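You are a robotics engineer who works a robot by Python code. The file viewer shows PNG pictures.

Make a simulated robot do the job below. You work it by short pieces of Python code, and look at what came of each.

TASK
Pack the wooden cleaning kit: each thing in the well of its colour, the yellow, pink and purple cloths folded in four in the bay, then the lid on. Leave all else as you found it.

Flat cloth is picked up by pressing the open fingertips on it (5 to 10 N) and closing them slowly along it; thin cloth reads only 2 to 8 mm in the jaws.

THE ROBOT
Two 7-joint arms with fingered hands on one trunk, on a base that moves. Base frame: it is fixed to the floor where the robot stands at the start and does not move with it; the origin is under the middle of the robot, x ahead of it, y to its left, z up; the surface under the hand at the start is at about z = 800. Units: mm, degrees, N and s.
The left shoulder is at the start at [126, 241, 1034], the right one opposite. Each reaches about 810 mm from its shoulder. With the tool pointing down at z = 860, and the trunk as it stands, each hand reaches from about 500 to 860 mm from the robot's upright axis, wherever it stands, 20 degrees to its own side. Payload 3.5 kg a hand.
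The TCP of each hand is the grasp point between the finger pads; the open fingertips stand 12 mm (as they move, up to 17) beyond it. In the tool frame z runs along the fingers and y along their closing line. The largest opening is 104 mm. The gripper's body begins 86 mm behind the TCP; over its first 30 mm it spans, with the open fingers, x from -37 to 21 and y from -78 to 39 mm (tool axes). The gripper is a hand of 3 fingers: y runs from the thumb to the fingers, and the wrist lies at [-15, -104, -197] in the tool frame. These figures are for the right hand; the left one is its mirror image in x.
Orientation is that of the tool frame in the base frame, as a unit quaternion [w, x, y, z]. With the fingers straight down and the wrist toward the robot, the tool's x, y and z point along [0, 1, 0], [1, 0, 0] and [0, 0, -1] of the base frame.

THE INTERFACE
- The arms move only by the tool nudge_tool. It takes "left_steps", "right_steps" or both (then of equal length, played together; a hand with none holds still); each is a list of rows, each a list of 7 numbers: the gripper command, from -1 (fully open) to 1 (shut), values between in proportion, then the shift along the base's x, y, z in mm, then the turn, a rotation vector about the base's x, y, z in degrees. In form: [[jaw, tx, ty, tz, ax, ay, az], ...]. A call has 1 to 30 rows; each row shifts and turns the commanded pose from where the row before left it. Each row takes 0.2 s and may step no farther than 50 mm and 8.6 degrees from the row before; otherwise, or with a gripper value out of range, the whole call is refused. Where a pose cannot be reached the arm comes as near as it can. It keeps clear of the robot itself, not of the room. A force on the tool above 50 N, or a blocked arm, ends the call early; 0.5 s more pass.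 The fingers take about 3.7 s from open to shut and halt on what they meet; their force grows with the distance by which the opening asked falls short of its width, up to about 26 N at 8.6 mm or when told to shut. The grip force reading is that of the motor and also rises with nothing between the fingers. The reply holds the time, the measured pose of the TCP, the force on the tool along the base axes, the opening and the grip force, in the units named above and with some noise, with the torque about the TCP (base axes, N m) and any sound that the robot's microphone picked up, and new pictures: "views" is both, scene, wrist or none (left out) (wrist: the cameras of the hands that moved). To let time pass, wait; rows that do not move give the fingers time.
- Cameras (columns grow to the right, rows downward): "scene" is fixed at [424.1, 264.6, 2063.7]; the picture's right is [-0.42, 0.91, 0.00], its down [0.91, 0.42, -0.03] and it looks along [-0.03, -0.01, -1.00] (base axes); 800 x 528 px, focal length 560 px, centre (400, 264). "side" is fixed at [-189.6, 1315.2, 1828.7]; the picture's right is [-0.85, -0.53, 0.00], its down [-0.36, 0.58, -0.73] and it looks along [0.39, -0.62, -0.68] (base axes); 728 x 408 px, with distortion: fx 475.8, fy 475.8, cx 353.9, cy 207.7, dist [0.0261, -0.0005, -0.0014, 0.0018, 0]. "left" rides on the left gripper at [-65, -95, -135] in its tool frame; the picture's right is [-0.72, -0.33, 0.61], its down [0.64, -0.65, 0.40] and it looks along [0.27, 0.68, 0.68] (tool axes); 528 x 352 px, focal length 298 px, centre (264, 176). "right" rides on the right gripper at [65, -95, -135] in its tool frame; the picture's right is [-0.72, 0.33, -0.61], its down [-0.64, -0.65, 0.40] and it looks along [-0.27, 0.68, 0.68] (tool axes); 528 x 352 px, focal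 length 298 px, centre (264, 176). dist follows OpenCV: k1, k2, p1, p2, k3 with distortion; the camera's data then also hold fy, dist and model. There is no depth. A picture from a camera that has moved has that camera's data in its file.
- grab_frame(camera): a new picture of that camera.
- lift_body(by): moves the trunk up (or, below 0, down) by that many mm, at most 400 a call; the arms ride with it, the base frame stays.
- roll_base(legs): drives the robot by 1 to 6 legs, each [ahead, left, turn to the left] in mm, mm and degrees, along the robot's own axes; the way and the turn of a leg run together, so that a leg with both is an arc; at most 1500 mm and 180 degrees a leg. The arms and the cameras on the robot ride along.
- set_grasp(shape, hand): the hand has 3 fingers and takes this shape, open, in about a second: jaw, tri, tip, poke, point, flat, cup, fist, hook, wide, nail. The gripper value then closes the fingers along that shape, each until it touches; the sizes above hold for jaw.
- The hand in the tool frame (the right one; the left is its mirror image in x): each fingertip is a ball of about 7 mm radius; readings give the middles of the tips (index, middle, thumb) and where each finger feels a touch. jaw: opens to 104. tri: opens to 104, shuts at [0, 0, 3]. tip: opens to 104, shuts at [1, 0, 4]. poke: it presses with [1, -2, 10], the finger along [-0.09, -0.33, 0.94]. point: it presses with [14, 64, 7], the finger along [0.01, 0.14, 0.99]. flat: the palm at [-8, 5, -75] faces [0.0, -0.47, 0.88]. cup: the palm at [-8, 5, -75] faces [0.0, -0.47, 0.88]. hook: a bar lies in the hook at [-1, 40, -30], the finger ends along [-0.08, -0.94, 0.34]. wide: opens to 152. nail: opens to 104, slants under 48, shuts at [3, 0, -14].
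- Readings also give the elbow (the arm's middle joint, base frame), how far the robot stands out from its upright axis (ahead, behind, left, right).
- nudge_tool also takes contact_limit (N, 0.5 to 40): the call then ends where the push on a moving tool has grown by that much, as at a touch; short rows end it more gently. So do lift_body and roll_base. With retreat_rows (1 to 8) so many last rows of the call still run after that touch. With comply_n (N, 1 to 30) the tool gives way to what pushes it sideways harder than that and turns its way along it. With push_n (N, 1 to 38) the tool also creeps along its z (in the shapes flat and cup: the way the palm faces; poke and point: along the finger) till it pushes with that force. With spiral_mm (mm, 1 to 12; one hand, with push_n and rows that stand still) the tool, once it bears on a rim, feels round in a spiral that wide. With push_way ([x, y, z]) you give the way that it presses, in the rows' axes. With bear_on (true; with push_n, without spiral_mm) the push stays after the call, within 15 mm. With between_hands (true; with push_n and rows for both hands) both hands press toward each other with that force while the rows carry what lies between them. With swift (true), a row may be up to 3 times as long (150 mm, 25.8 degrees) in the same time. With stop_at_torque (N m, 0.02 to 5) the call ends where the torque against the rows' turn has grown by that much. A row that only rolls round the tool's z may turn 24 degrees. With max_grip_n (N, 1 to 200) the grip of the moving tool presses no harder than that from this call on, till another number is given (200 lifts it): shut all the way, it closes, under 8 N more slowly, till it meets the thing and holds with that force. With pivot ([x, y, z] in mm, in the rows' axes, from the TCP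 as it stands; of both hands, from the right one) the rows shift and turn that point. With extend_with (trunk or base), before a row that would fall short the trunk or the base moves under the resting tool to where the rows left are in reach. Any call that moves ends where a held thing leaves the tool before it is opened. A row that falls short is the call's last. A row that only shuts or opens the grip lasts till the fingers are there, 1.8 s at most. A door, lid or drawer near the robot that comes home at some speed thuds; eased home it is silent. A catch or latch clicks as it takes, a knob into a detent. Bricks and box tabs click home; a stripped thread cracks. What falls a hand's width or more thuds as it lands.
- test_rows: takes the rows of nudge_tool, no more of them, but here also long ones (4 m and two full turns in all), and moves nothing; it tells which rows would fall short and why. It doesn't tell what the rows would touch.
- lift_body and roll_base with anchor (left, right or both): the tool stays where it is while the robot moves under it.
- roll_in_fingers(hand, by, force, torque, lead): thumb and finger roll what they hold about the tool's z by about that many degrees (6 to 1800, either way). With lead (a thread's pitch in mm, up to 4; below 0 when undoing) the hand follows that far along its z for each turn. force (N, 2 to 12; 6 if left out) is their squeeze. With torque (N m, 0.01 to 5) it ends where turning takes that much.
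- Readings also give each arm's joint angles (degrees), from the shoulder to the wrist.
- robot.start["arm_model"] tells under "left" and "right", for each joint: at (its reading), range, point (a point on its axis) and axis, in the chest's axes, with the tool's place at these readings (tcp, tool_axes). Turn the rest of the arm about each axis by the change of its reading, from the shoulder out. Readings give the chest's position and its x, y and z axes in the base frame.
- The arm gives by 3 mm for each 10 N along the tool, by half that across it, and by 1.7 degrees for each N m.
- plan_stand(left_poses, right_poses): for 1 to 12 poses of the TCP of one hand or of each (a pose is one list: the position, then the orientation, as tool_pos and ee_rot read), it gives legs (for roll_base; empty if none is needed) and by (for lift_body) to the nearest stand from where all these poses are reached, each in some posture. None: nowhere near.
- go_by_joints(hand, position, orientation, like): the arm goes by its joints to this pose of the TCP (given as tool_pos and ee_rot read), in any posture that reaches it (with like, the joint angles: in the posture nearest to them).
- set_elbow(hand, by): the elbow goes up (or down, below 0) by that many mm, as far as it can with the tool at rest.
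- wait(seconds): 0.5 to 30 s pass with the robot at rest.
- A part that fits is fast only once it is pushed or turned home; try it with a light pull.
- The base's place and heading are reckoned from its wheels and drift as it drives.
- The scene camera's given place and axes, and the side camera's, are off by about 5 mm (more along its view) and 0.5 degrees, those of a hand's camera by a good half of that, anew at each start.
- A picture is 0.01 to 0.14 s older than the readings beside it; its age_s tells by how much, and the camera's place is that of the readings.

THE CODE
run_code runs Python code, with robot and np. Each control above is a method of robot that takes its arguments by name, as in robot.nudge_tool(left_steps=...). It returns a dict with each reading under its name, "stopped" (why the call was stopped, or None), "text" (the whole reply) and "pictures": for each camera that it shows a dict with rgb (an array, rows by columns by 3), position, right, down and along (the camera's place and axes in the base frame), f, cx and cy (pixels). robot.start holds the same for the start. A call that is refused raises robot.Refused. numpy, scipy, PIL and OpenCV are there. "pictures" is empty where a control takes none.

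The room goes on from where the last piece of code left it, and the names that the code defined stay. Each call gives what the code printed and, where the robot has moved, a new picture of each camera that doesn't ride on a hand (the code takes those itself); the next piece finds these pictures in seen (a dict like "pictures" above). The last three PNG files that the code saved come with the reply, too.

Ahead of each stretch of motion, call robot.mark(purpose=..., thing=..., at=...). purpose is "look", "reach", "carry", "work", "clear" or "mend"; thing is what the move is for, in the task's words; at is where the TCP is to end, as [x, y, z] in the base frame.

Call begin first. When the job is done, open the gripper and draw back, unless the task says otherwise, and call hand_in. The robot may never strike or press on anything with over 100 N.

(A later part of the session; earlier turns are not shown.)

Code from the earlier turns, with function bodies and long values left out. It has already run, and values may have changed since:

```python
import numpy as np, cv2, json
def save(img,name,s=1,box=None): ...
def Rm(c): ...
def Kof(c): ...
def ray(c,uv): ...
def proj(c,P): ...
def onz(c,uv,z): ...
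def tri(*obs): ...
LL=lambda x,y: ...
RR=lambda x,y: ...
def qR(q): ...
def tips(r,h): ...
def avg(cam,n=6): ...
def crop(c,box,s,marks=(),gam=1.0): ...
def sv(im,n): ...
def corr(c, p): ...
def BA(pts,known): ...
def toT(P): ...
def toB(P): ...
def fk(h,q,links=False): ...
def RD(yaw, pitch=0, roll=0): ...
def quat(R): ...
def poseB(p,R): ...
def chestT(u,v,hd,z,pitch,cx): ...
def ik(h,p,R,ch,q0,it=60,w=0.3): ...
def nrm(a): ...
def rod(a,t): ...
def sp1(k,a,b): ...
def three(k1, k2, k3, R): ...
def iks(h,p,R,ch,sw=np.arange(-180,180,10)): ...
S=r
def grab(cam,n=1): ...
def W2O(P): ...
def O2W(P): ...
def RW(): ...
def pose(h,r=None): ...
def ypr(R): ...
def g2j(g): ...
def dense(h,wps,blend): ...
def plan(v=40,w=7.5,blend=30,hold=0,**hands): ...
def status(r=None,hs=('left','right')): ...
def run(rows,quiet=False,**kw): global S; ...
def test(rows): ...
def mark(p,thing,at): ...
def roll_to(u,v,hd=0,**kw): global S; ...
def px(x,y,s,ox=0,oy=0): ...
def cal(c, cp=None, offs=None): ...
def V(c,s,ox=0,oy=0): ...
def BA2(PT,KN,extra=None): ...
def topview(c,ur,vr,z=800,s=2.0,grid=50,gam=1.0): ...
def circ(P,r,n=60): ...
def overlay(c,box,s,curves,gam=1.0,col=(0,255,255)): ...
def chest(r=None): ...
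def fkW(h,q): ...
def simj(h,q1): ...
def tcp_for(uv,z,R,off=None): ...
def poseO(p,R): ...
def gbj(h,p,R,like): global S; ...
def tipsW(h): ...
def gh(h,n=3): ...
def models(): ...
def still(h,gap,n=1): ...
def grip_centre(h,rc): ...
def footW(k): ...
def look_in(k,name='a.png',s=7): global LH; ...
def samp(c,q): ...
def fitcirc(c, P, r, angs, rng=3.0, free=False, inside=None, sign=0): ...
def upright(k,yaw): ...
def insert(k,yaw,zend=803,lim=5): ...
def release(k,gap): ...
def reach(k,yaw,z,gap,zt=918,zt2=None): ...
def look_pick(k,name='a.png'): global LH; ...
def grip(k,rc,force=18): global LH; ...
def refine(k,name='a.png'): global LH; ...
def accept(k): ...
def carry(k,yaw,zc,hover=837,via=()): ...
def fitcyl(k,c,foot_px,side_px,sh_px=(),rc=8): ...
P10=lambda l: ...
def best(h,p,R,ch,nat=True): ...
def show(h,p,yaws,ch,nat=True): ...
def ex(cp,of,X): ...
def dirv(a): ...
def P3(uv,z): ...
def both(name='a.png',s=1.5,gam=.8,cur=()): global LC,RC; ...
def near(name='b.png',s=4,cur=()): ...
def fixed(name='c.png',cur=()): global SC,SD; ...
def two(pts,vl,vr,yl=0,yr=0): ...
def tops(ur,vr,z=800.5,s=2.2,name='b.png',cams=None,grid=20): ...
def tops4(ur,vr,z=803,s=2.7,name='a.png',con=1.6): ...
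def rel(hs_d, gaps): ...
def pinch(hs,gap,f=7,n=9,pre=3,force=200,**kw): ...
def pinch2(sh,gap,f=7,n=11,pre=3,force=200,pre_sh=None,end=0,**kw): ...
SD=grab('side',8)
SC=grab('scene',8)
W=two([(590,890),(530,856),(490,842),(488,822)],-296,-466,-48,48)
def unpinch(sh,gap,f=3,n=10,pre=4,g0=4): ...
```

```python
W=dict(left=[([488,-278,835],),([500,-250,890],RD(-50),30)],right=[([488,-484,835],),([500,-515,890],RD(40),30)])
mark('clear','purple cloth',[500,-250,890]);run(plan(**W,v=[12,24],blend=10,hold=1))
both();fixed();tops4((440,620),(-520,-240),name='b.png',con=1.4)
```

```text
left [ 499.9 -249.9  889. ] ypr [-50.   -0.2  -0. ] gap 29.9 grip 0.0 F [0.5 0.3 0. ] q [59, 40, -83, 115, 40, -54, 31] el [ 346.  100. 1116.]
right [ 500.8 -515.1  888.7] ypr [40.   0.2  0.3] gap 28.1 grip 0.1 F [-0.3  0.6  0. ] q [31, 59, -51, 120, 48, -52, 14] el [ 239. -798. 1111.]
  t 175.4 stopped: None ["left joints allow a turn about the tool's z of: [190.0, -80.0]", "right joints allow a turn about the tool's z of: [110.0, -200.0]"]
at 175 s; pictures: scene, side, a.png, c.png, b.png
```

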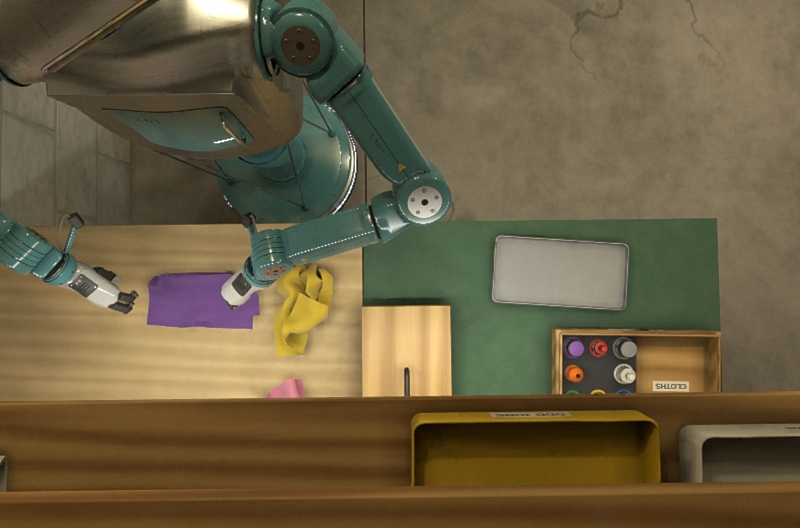

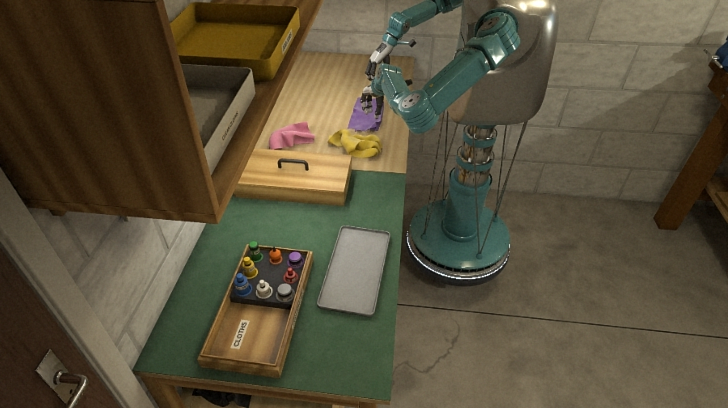

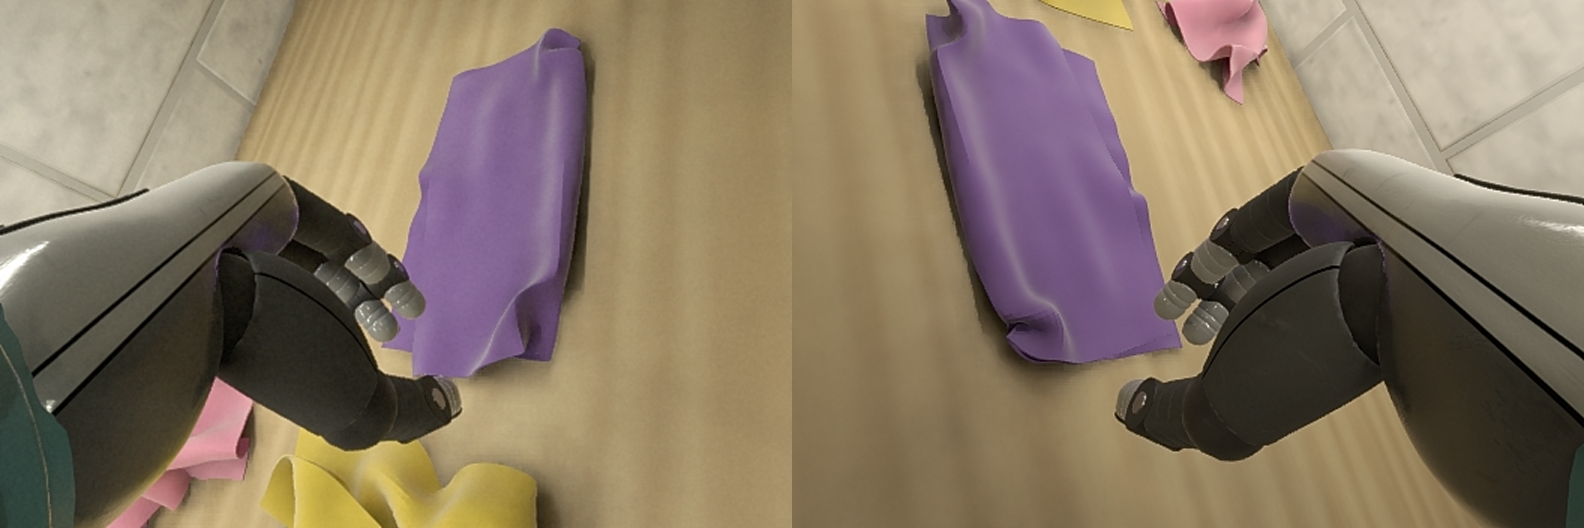

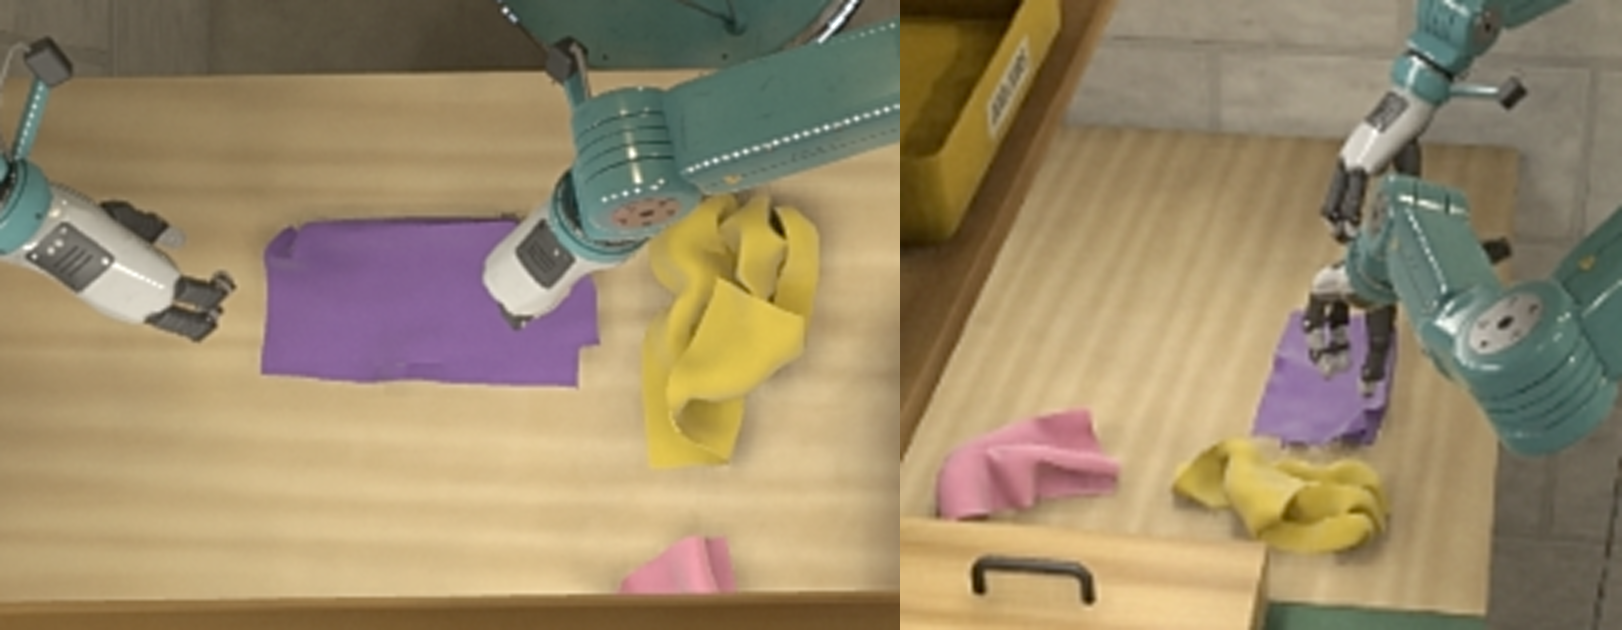

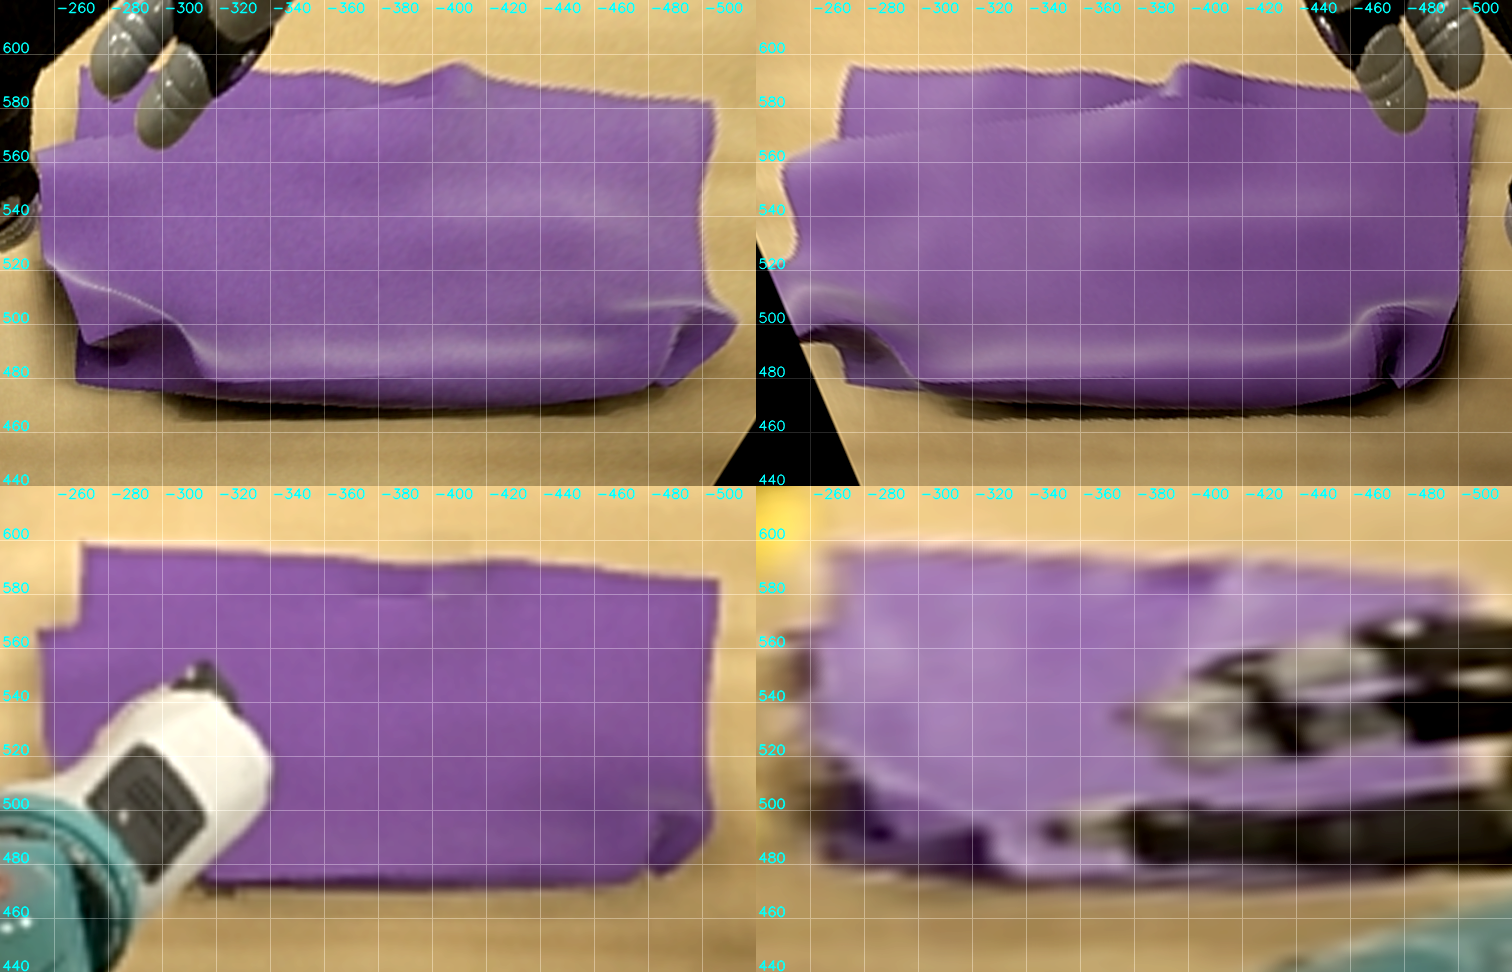

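```python
RL=RD(-86);tl=np.array([545,-260.5,816])-RL@[2.6,12.5,0]
W=dict(left=[(tl+[0,0,25],RL,12),(tl,)],right=[([520,-415,845],RD(40),30),([520,-415,817],)])
rows=plan(**W,v=[22,9],blend=10,hold=1);print(test(rows))
mark('mend','purple cloth corner',tl);run(rows)
both();near()
```

```text
every row is in reach
left fingertips at the last pose, as now bent (base frame): [[594.0, -13.0, 812.0], [609.0, -4.0, 812.0], [578.0, 29.0, 813.0]]
right fingertips at the last pose, as now bent (base frame): [[644.0, -129.0, 813.0], [659.0, -136.0, 813.0], [631.0, -171.0, 814.0]]
left [ 542.  -248.2  815.8] ypr [-86.   -0.2   0.3] gap 12.6 grip 0.0 F [1.1 0.6 0.3] q [64, 29, -90, 80, 92, -42, -47] el [ 377.   53. 1115.]
right [ 519.8 -415.1  816.8] ypr [40.2 -0.2 -0. ] gap 28.8 grip 0.1 F [-0.1  0.6  0.5] q [32, 36, -58, 106, 31, -55, 18] el [ 274. -709. 1036.]
  t 177.8 stopped: None ["left joints allow a turn about the tool's z of: [70.0, -10.0]", "right joints allow a turn about the tool's z of: [110.0, -190.0]"]
at 178 s; pictures: scene, side, a.png, b.png
```

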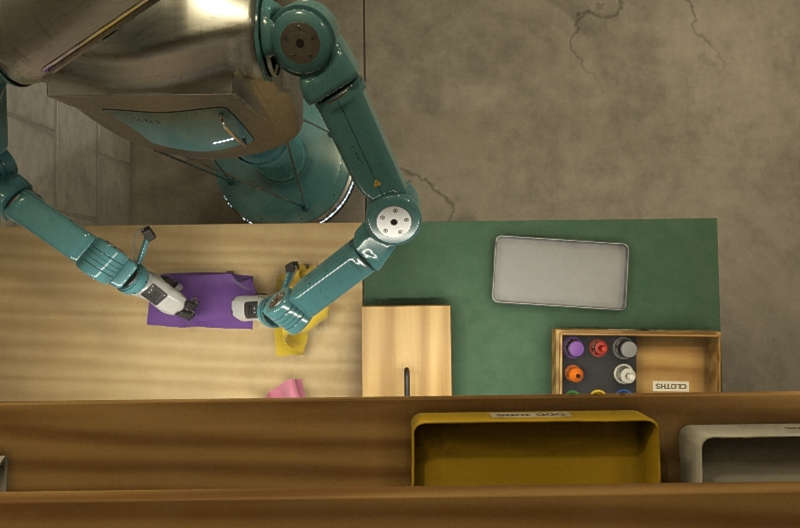

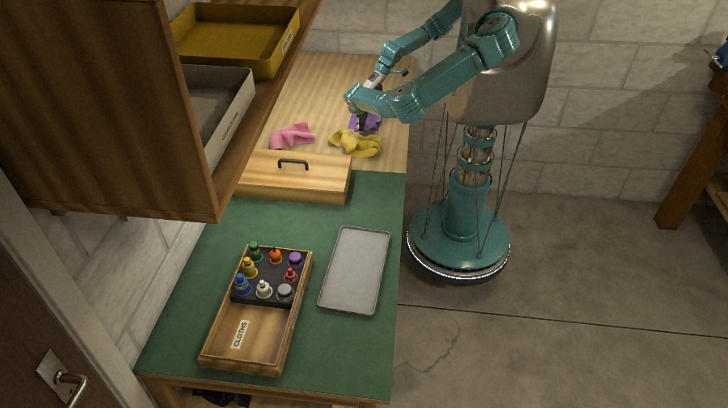

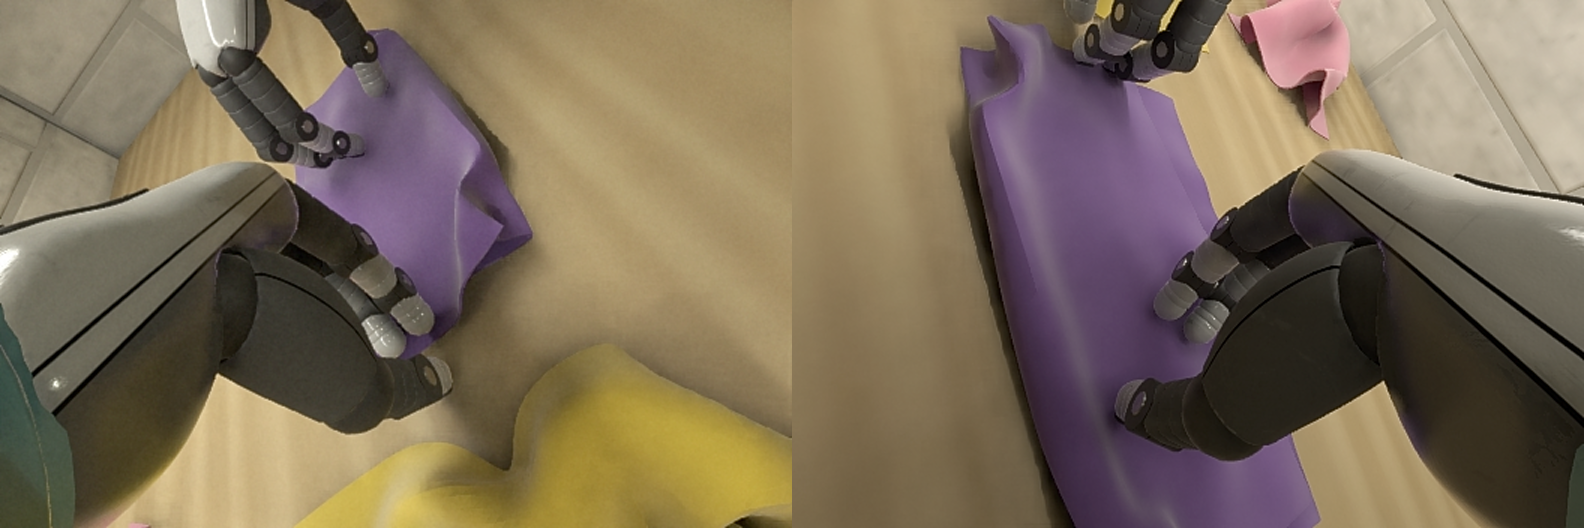

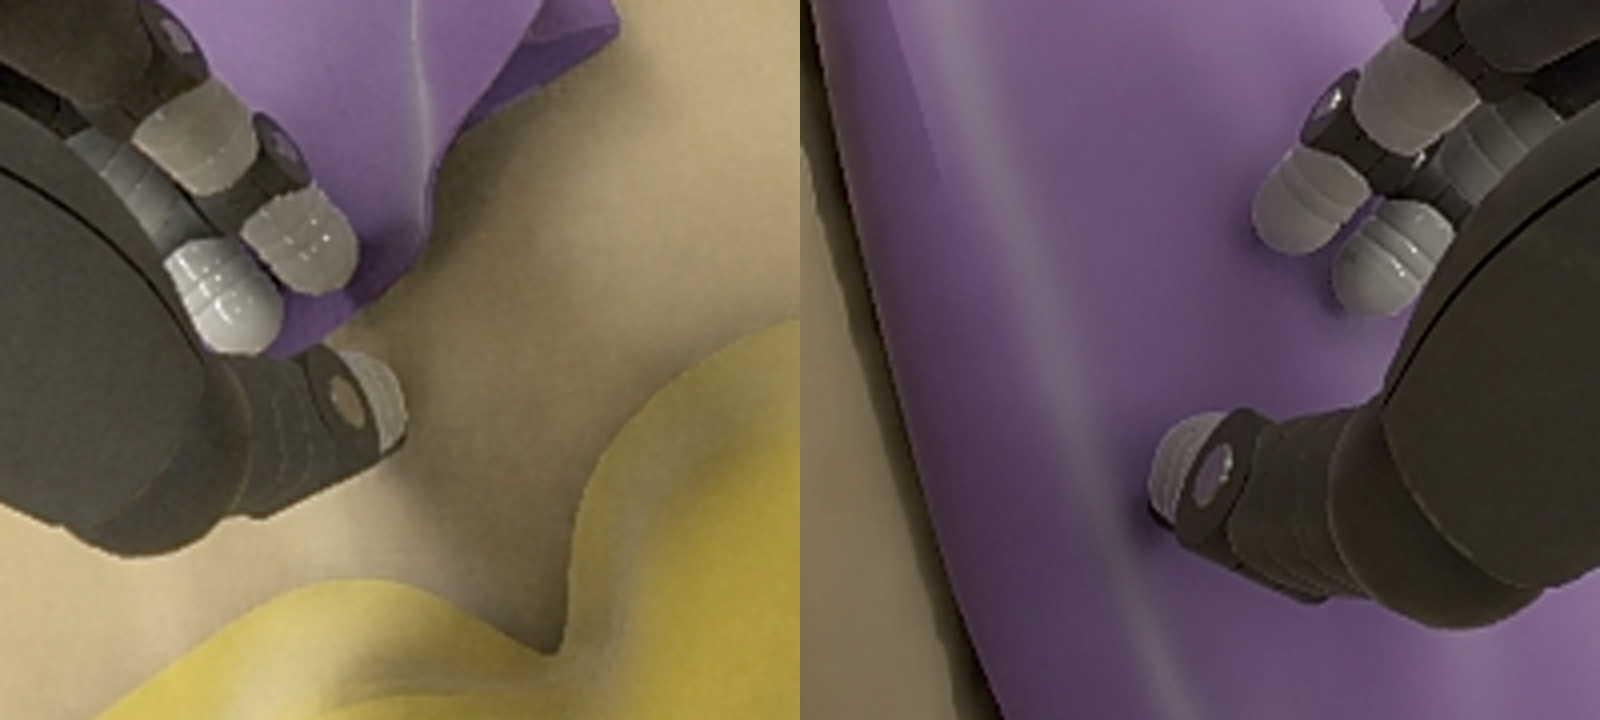

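```python
z3=[0,0,0]
rows=rel({'left':[z3]*4+[[3.5,-.4,0]]*8+[z3]},[12]*13);rows.update(rel({'right':[z3]*13},[30]*13))
mark('mend','purple cloth corner',[570,-251,812]);run(rows,push_n=3)
both();fixed();tops4((440,620),(-520,-240),name='b.png',con=1.4)
```

```text
left [ 569.3 -251.7  813.6] ypr [-86.   -0.1   0.3] gap 12.2 grip 0.1 F [-0.4  0.5  3.2] q [63, 25, -87, 71, 96, -45, -54] el [ 386.   31. 1111.]
right [ 519.5 -415.   813.2] ypr [40.  -0.1 -0.1] gap 30.2 grip 0.0 F [0.6 1.1 3.7] q [31, 36, -58, 105, 30, -54, 18] el [ 273. -709. 1035.]
  t 180.9 stopped: None ["left joints allow a turn about the tool's z of: [40.0, -20.0]", "right joints allow a turn about the tool's z of: [110.0, -180.0]"]
at 181 s; pictures: scene, side, a.png, c.png, b.png
```

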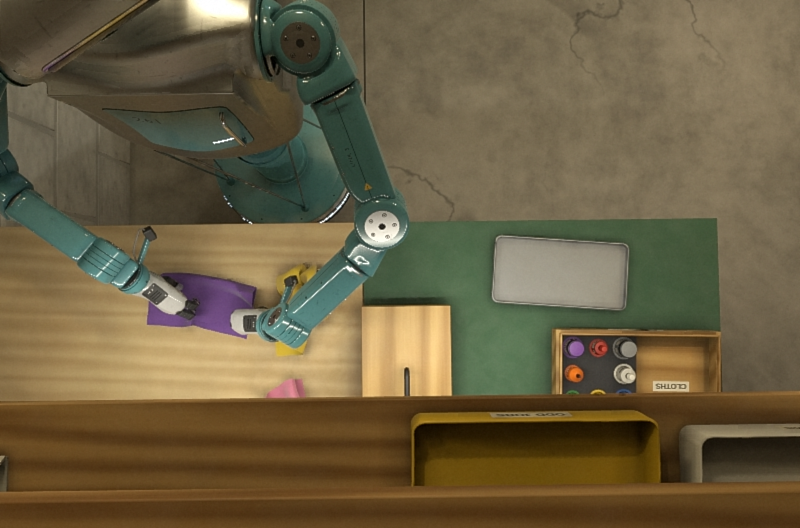

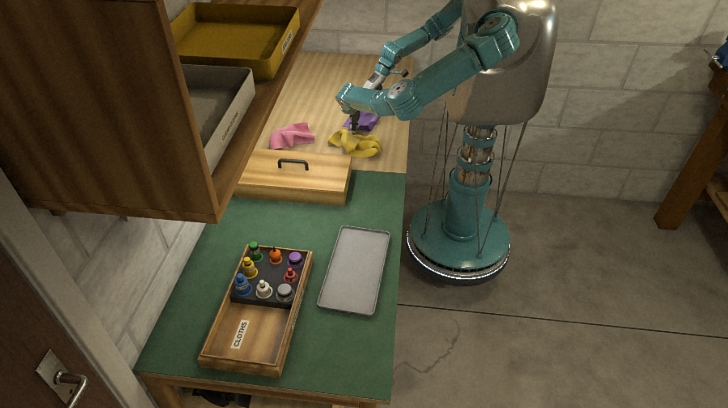

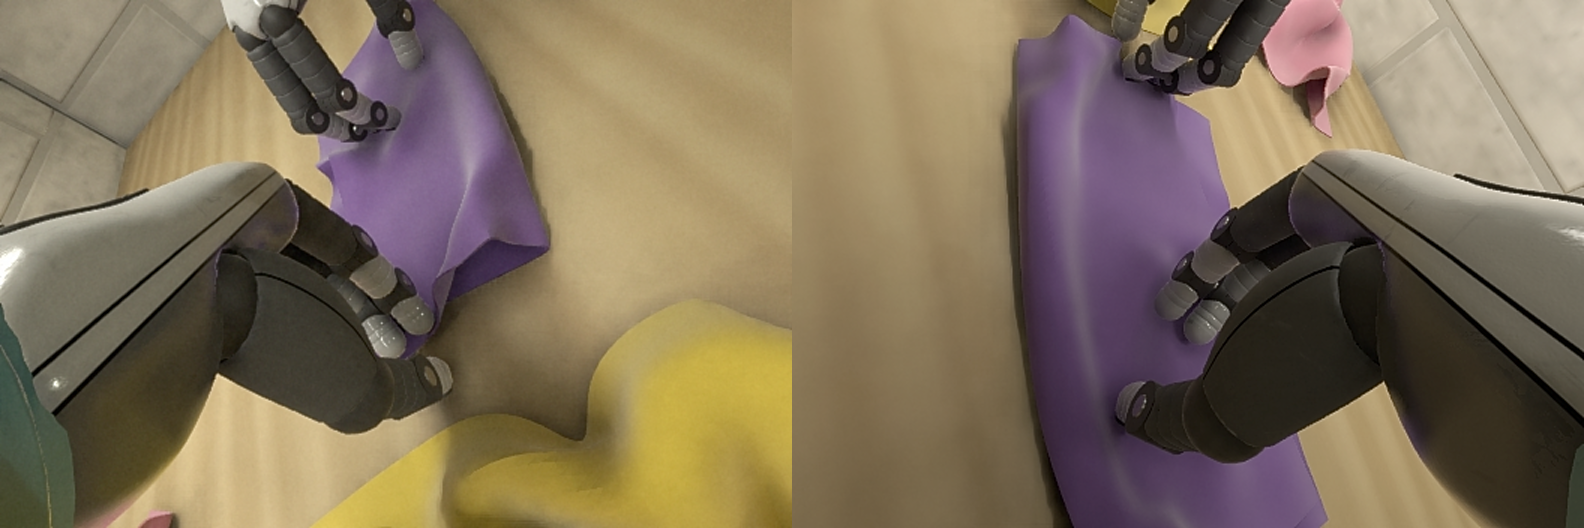

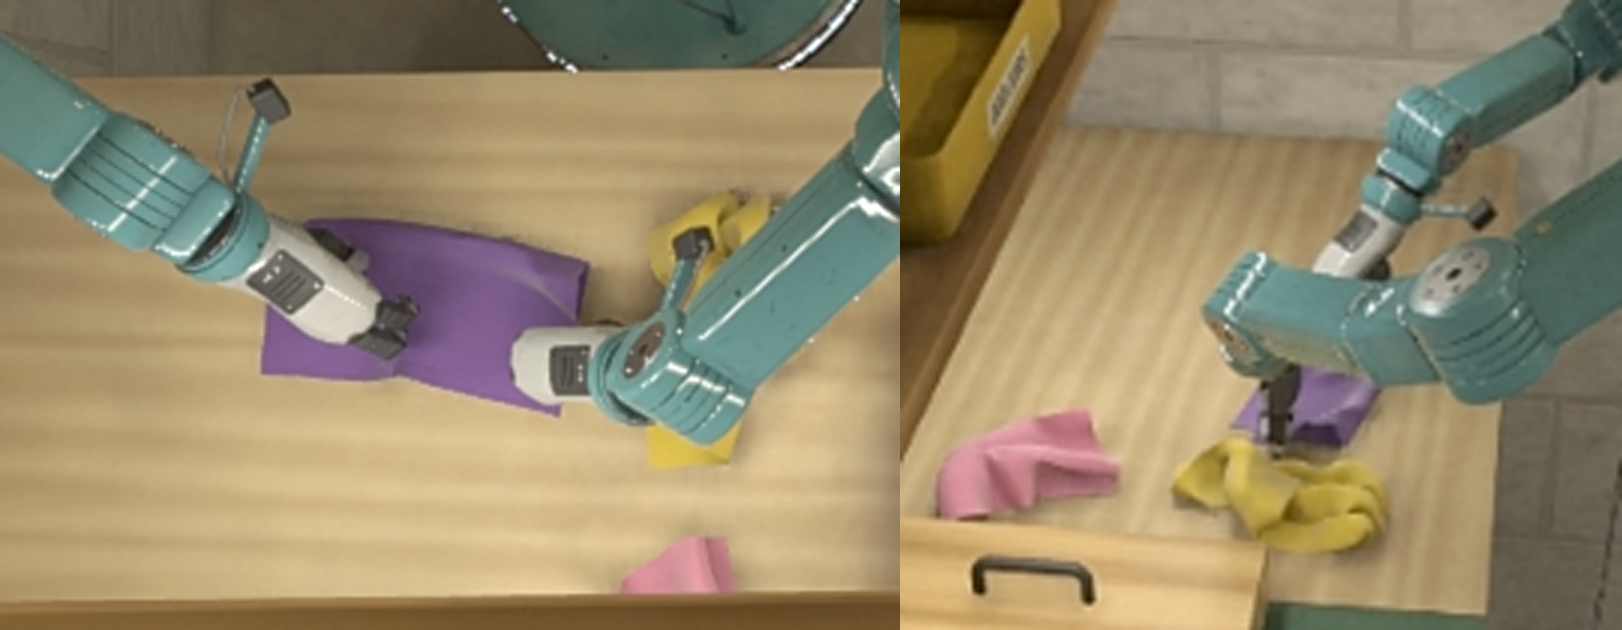

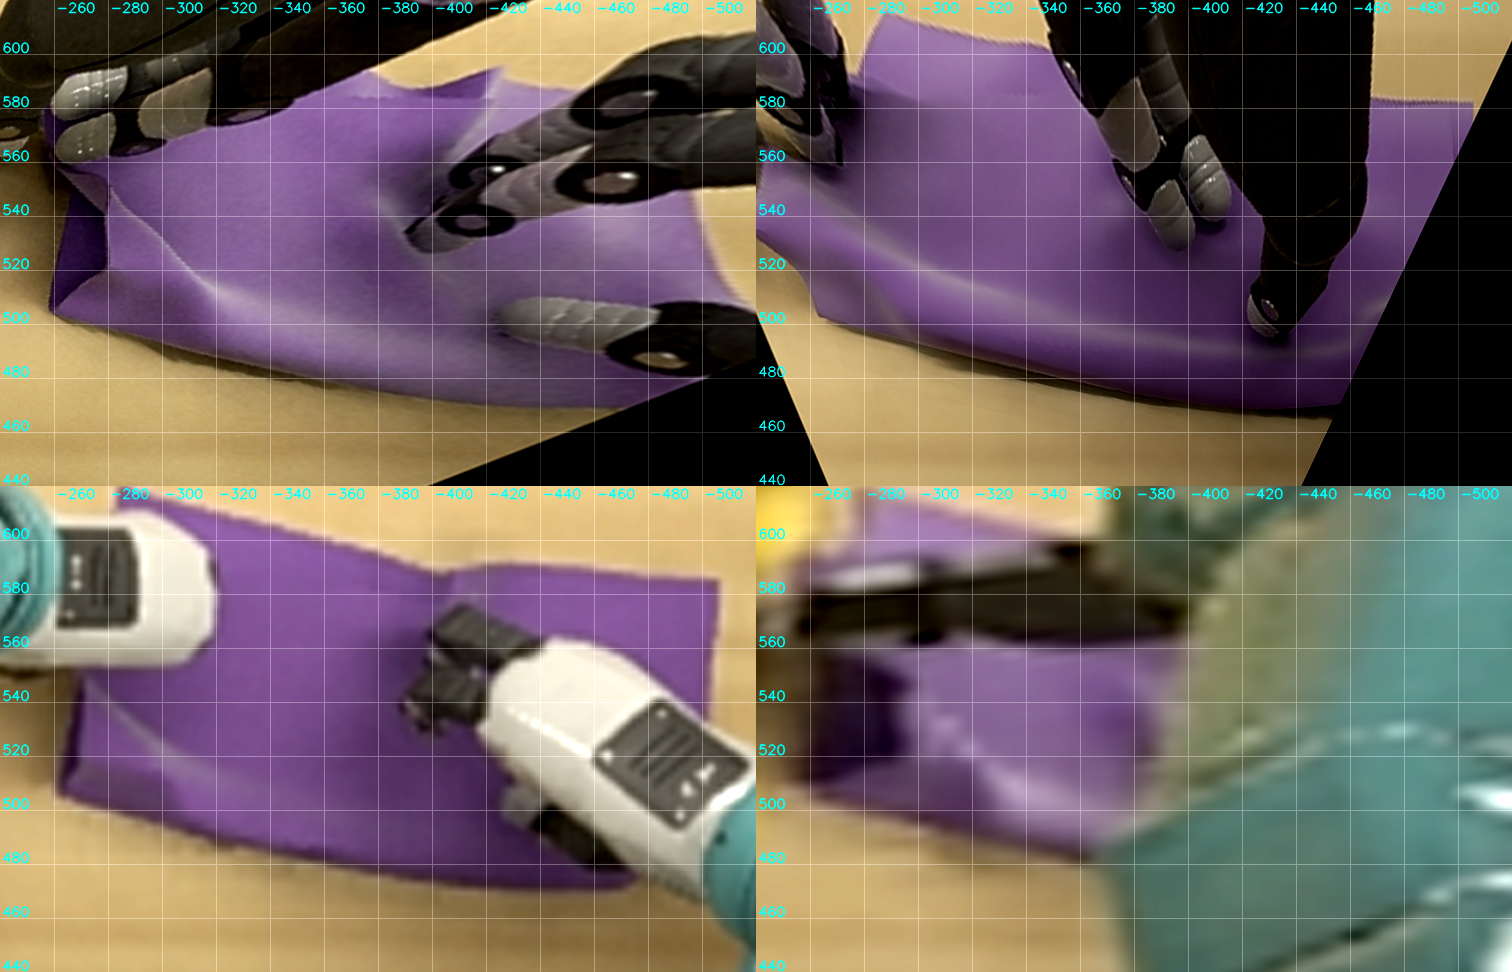

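```python
rows=rel({'left':[z3]+[[-4,0,0]]*5+[z3]},[12]*7);rows.update(rel({'right':[z3]*7},[30]*7))
mark('mend','purple cloth',[549,-252,813]);run(rows,push_n=3)
W=dict(left=[([549,-252,835],),([535,-300,880],RD(-88),70)],right=[([520,-415,835],),([520,-560,900],RD(40),30)])
mark('reach','purple cloth middle',[535,-300,880]);run(plan(**W,v=[12,28],blend=10,hold=1))
both();fixed();tops4((440,620),(-520,-240),name='b.png',con=1.4)
```

```text
left [ 550.3 -251.7  813.4] ypr [-85.9  -0.    0.4] gap 13.0 grip 0.0 F [ 1.8 -0.2  3.1] q [63, 28, -88, 77, 93, -43, -50] el [ 379.   45. 1111.]
right [ 519.3 -415.   813.2] ypr [40.  -0.2 -0. ] gap 30.6 grip 0.1 F [0.7 1.  3. ] q [31, 36, -58, 105, 30, -54, 18] el [ 273. -709. 1035.]
  t 182.6 stopped: None ["left joints allow a turn about the tool's z of: [60.0, -200.0]", "right joints allow a turn about the tool's z of: [110.0, -180.0]"]
left [ 535.  -299.7  878.7] ypr [-88.1  -0.3   0.1] gap 68.8 grip 0.1 F [ 0.8  0.7 -0.5] q [69, 26, -88, 87, 87, -48, -35] el [ 398.   34. 1137.]
right [ 520.  -559.7  899.9] ypr [39.7 -0.1 -0.1] gap 30.2 grip 0.1 F [-0.4  0.4  0.2] q [33, 64, -48, 116, 58, -49, 6] el [ 233. -812. 1133.]
  t 184.8 stopped: None ["left joints allow a turn about the tool's z of: [90.0, -210.0]", "right joints allow a turn about the tool's z of: [90.0, -190.0]"]
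at 185 s; pictures: scene, side, a.png, c.png, b.png
```

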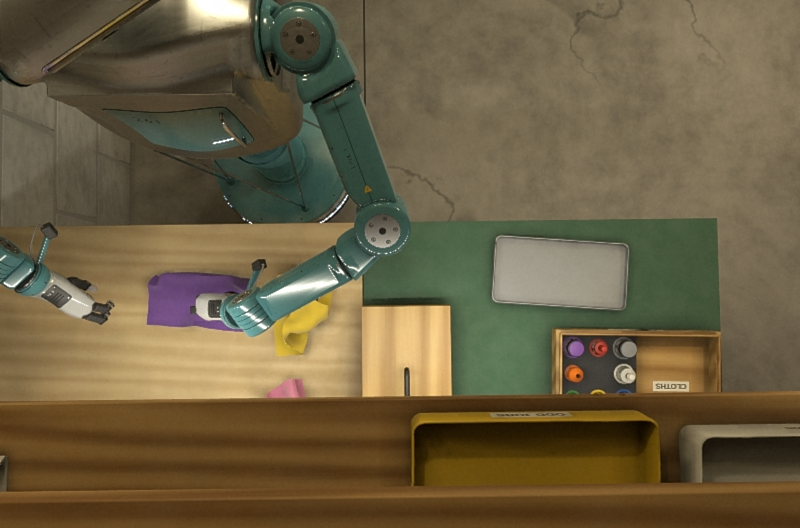

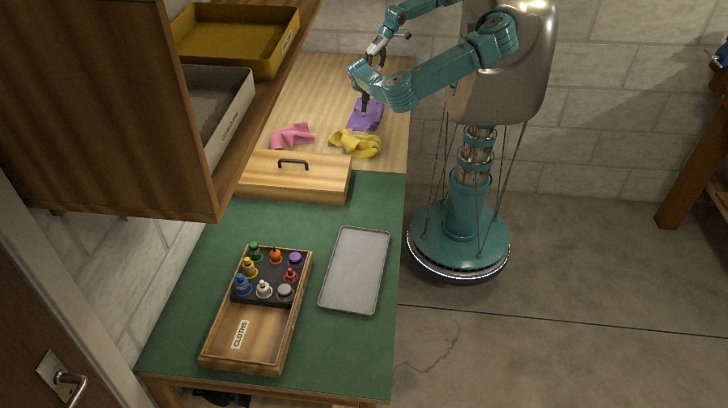

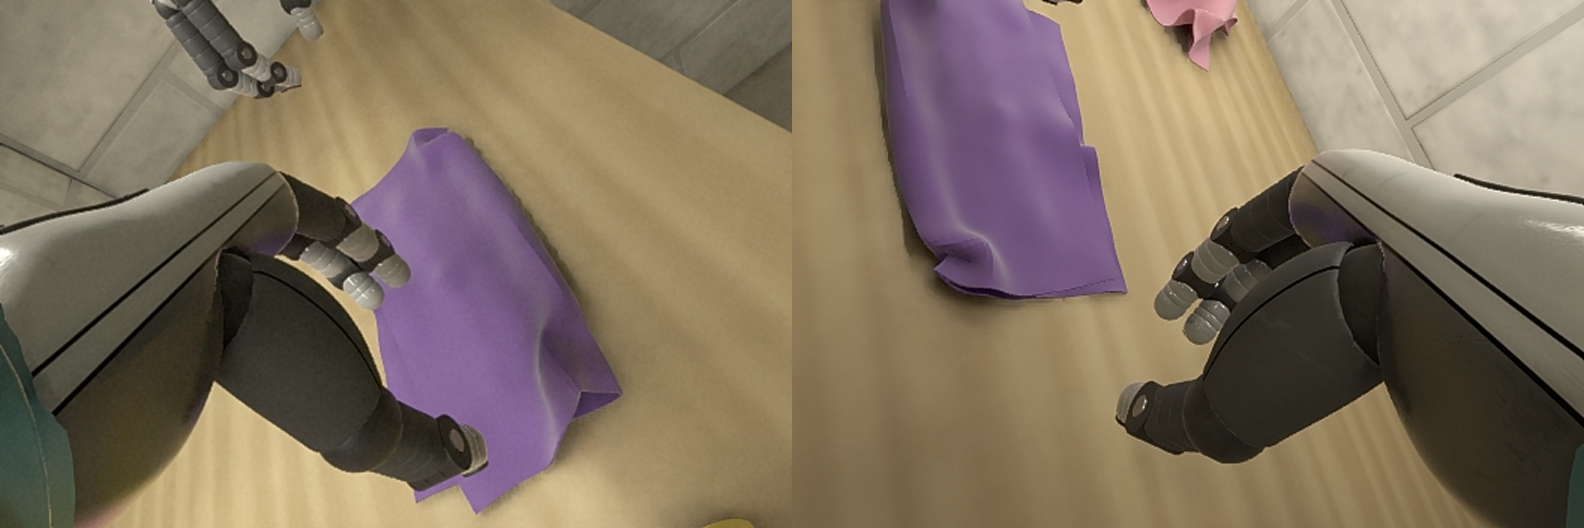

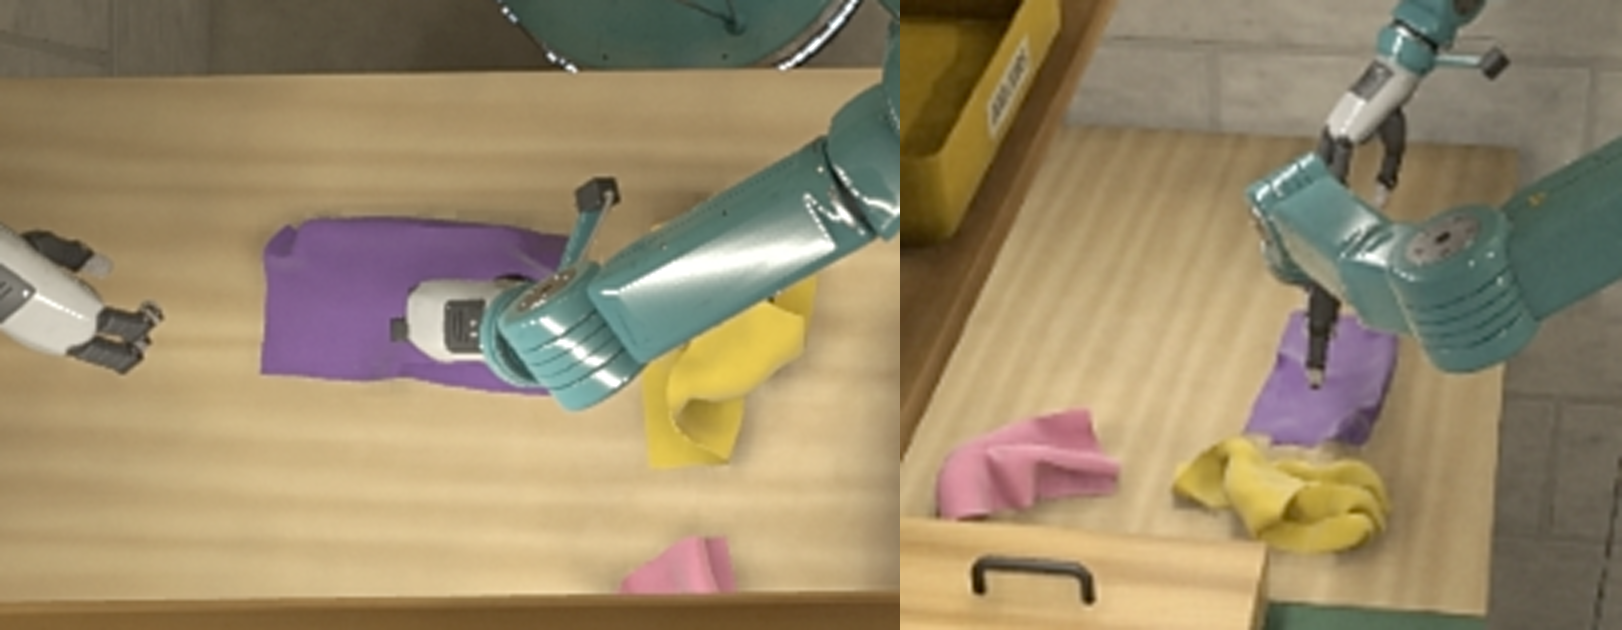

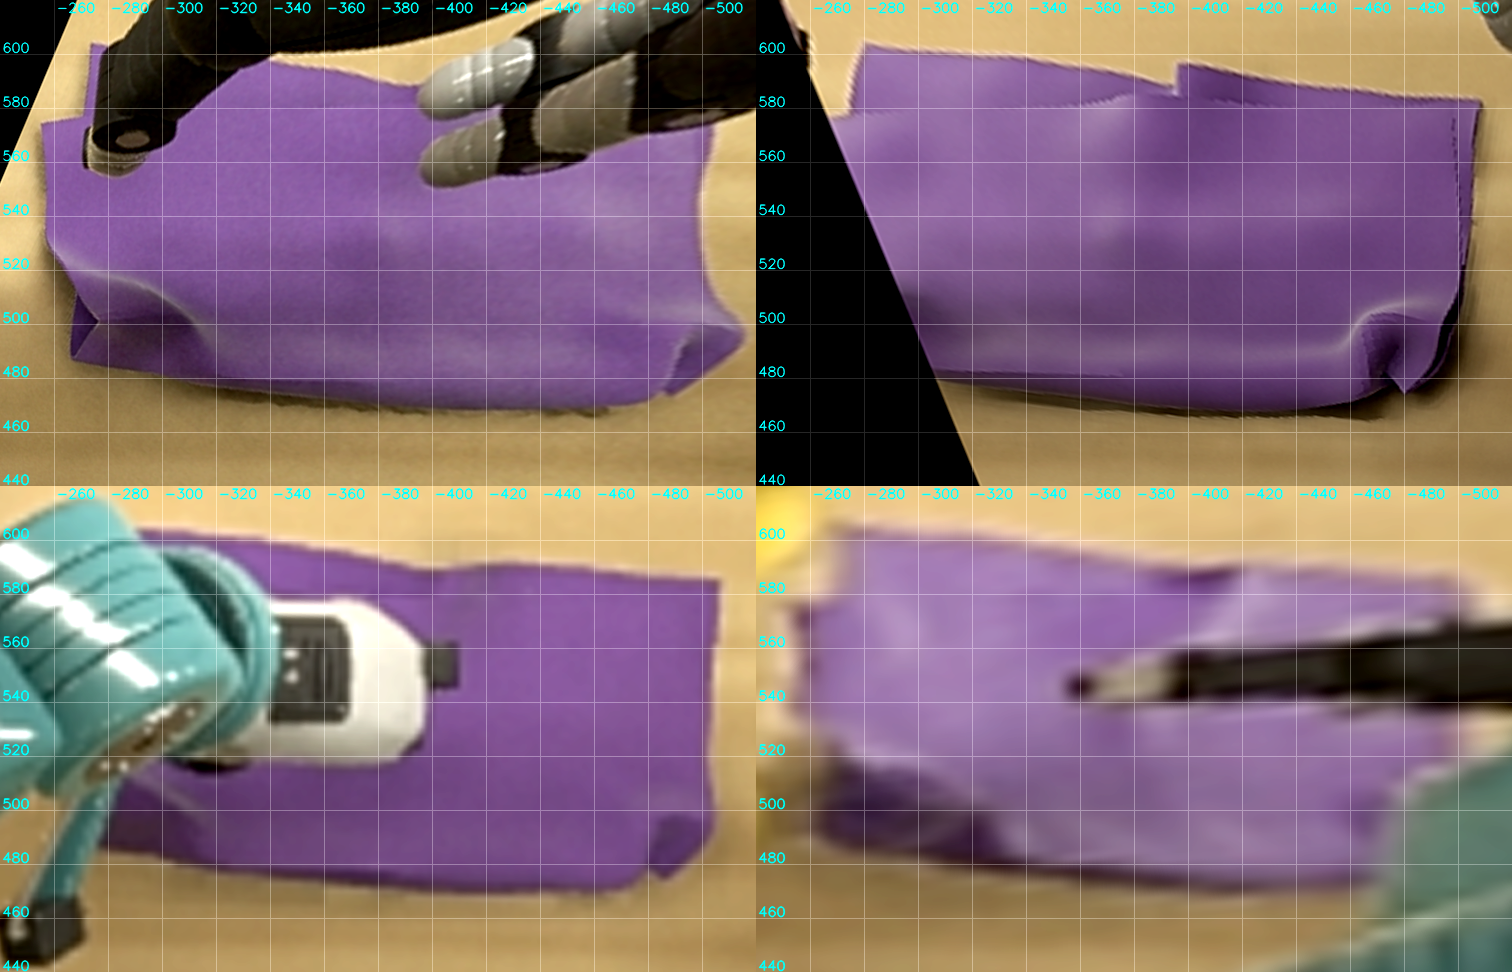

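```python
RL=RD(-94,1.5);tl=np.array([533,-383,816])-RL@[1.3,-.9,0]
rows=plan(left=[(tl+[0,0,22],RL,54),(tl,)],v=[22,8],blend=10,hold=1);print(test(rows))
mark('reach','purple cloth middle',tl);run(rows)
mark('work','purple cloth middle',tl);pinch2({'left':[0,0,0]},54,n=12,force=18)
print(S['left_fingertips'])
both();fixed()
```

```text
every row is in reach
left fingertips at the last pose, as now bent (base frame): [[647.0, -160.0, 813.0], [663.0, -154.0, 813.0], [622.0, -78.0, 811.0]]
left [ 530.9 -384.1  816.1] ypr [-93.9   1.7  -0.4] gap 52.9 grip 0.0 F [0.5 0.4 0.3] q [62, 7, -88, 63, 92, -46, -51] el [ 398.  -61. 1098.]
  t 186.8 stopped: None ["left joints allow a turn about the tool's z of: [30.0, -10.0]"]
left [ 531.4 -385.1  811.5] ypr [-93.9   1.9  -0.4] gap 10.8 grip 18.2 F [ 1.  -0.4  6.6] q [62, 7, -87, 62, 92, -45, -52] el [ 396.  -64. 1095.]
  t 193.4 stopped: None ['left_mean force: [0.43, 0.57, 6.44]', 'right_mean force: [-0.23, 0.23, 0.17]', "left joints allow a turn about the tool's z of: [30.0, -130.0]"]
[[-5.1, 11.5, 2.8], [10.1, 10.5, 2.0], [-1.6, -3.6, -0.3]]
at 193 s; pictures: scene, side, a.png, c.png
```

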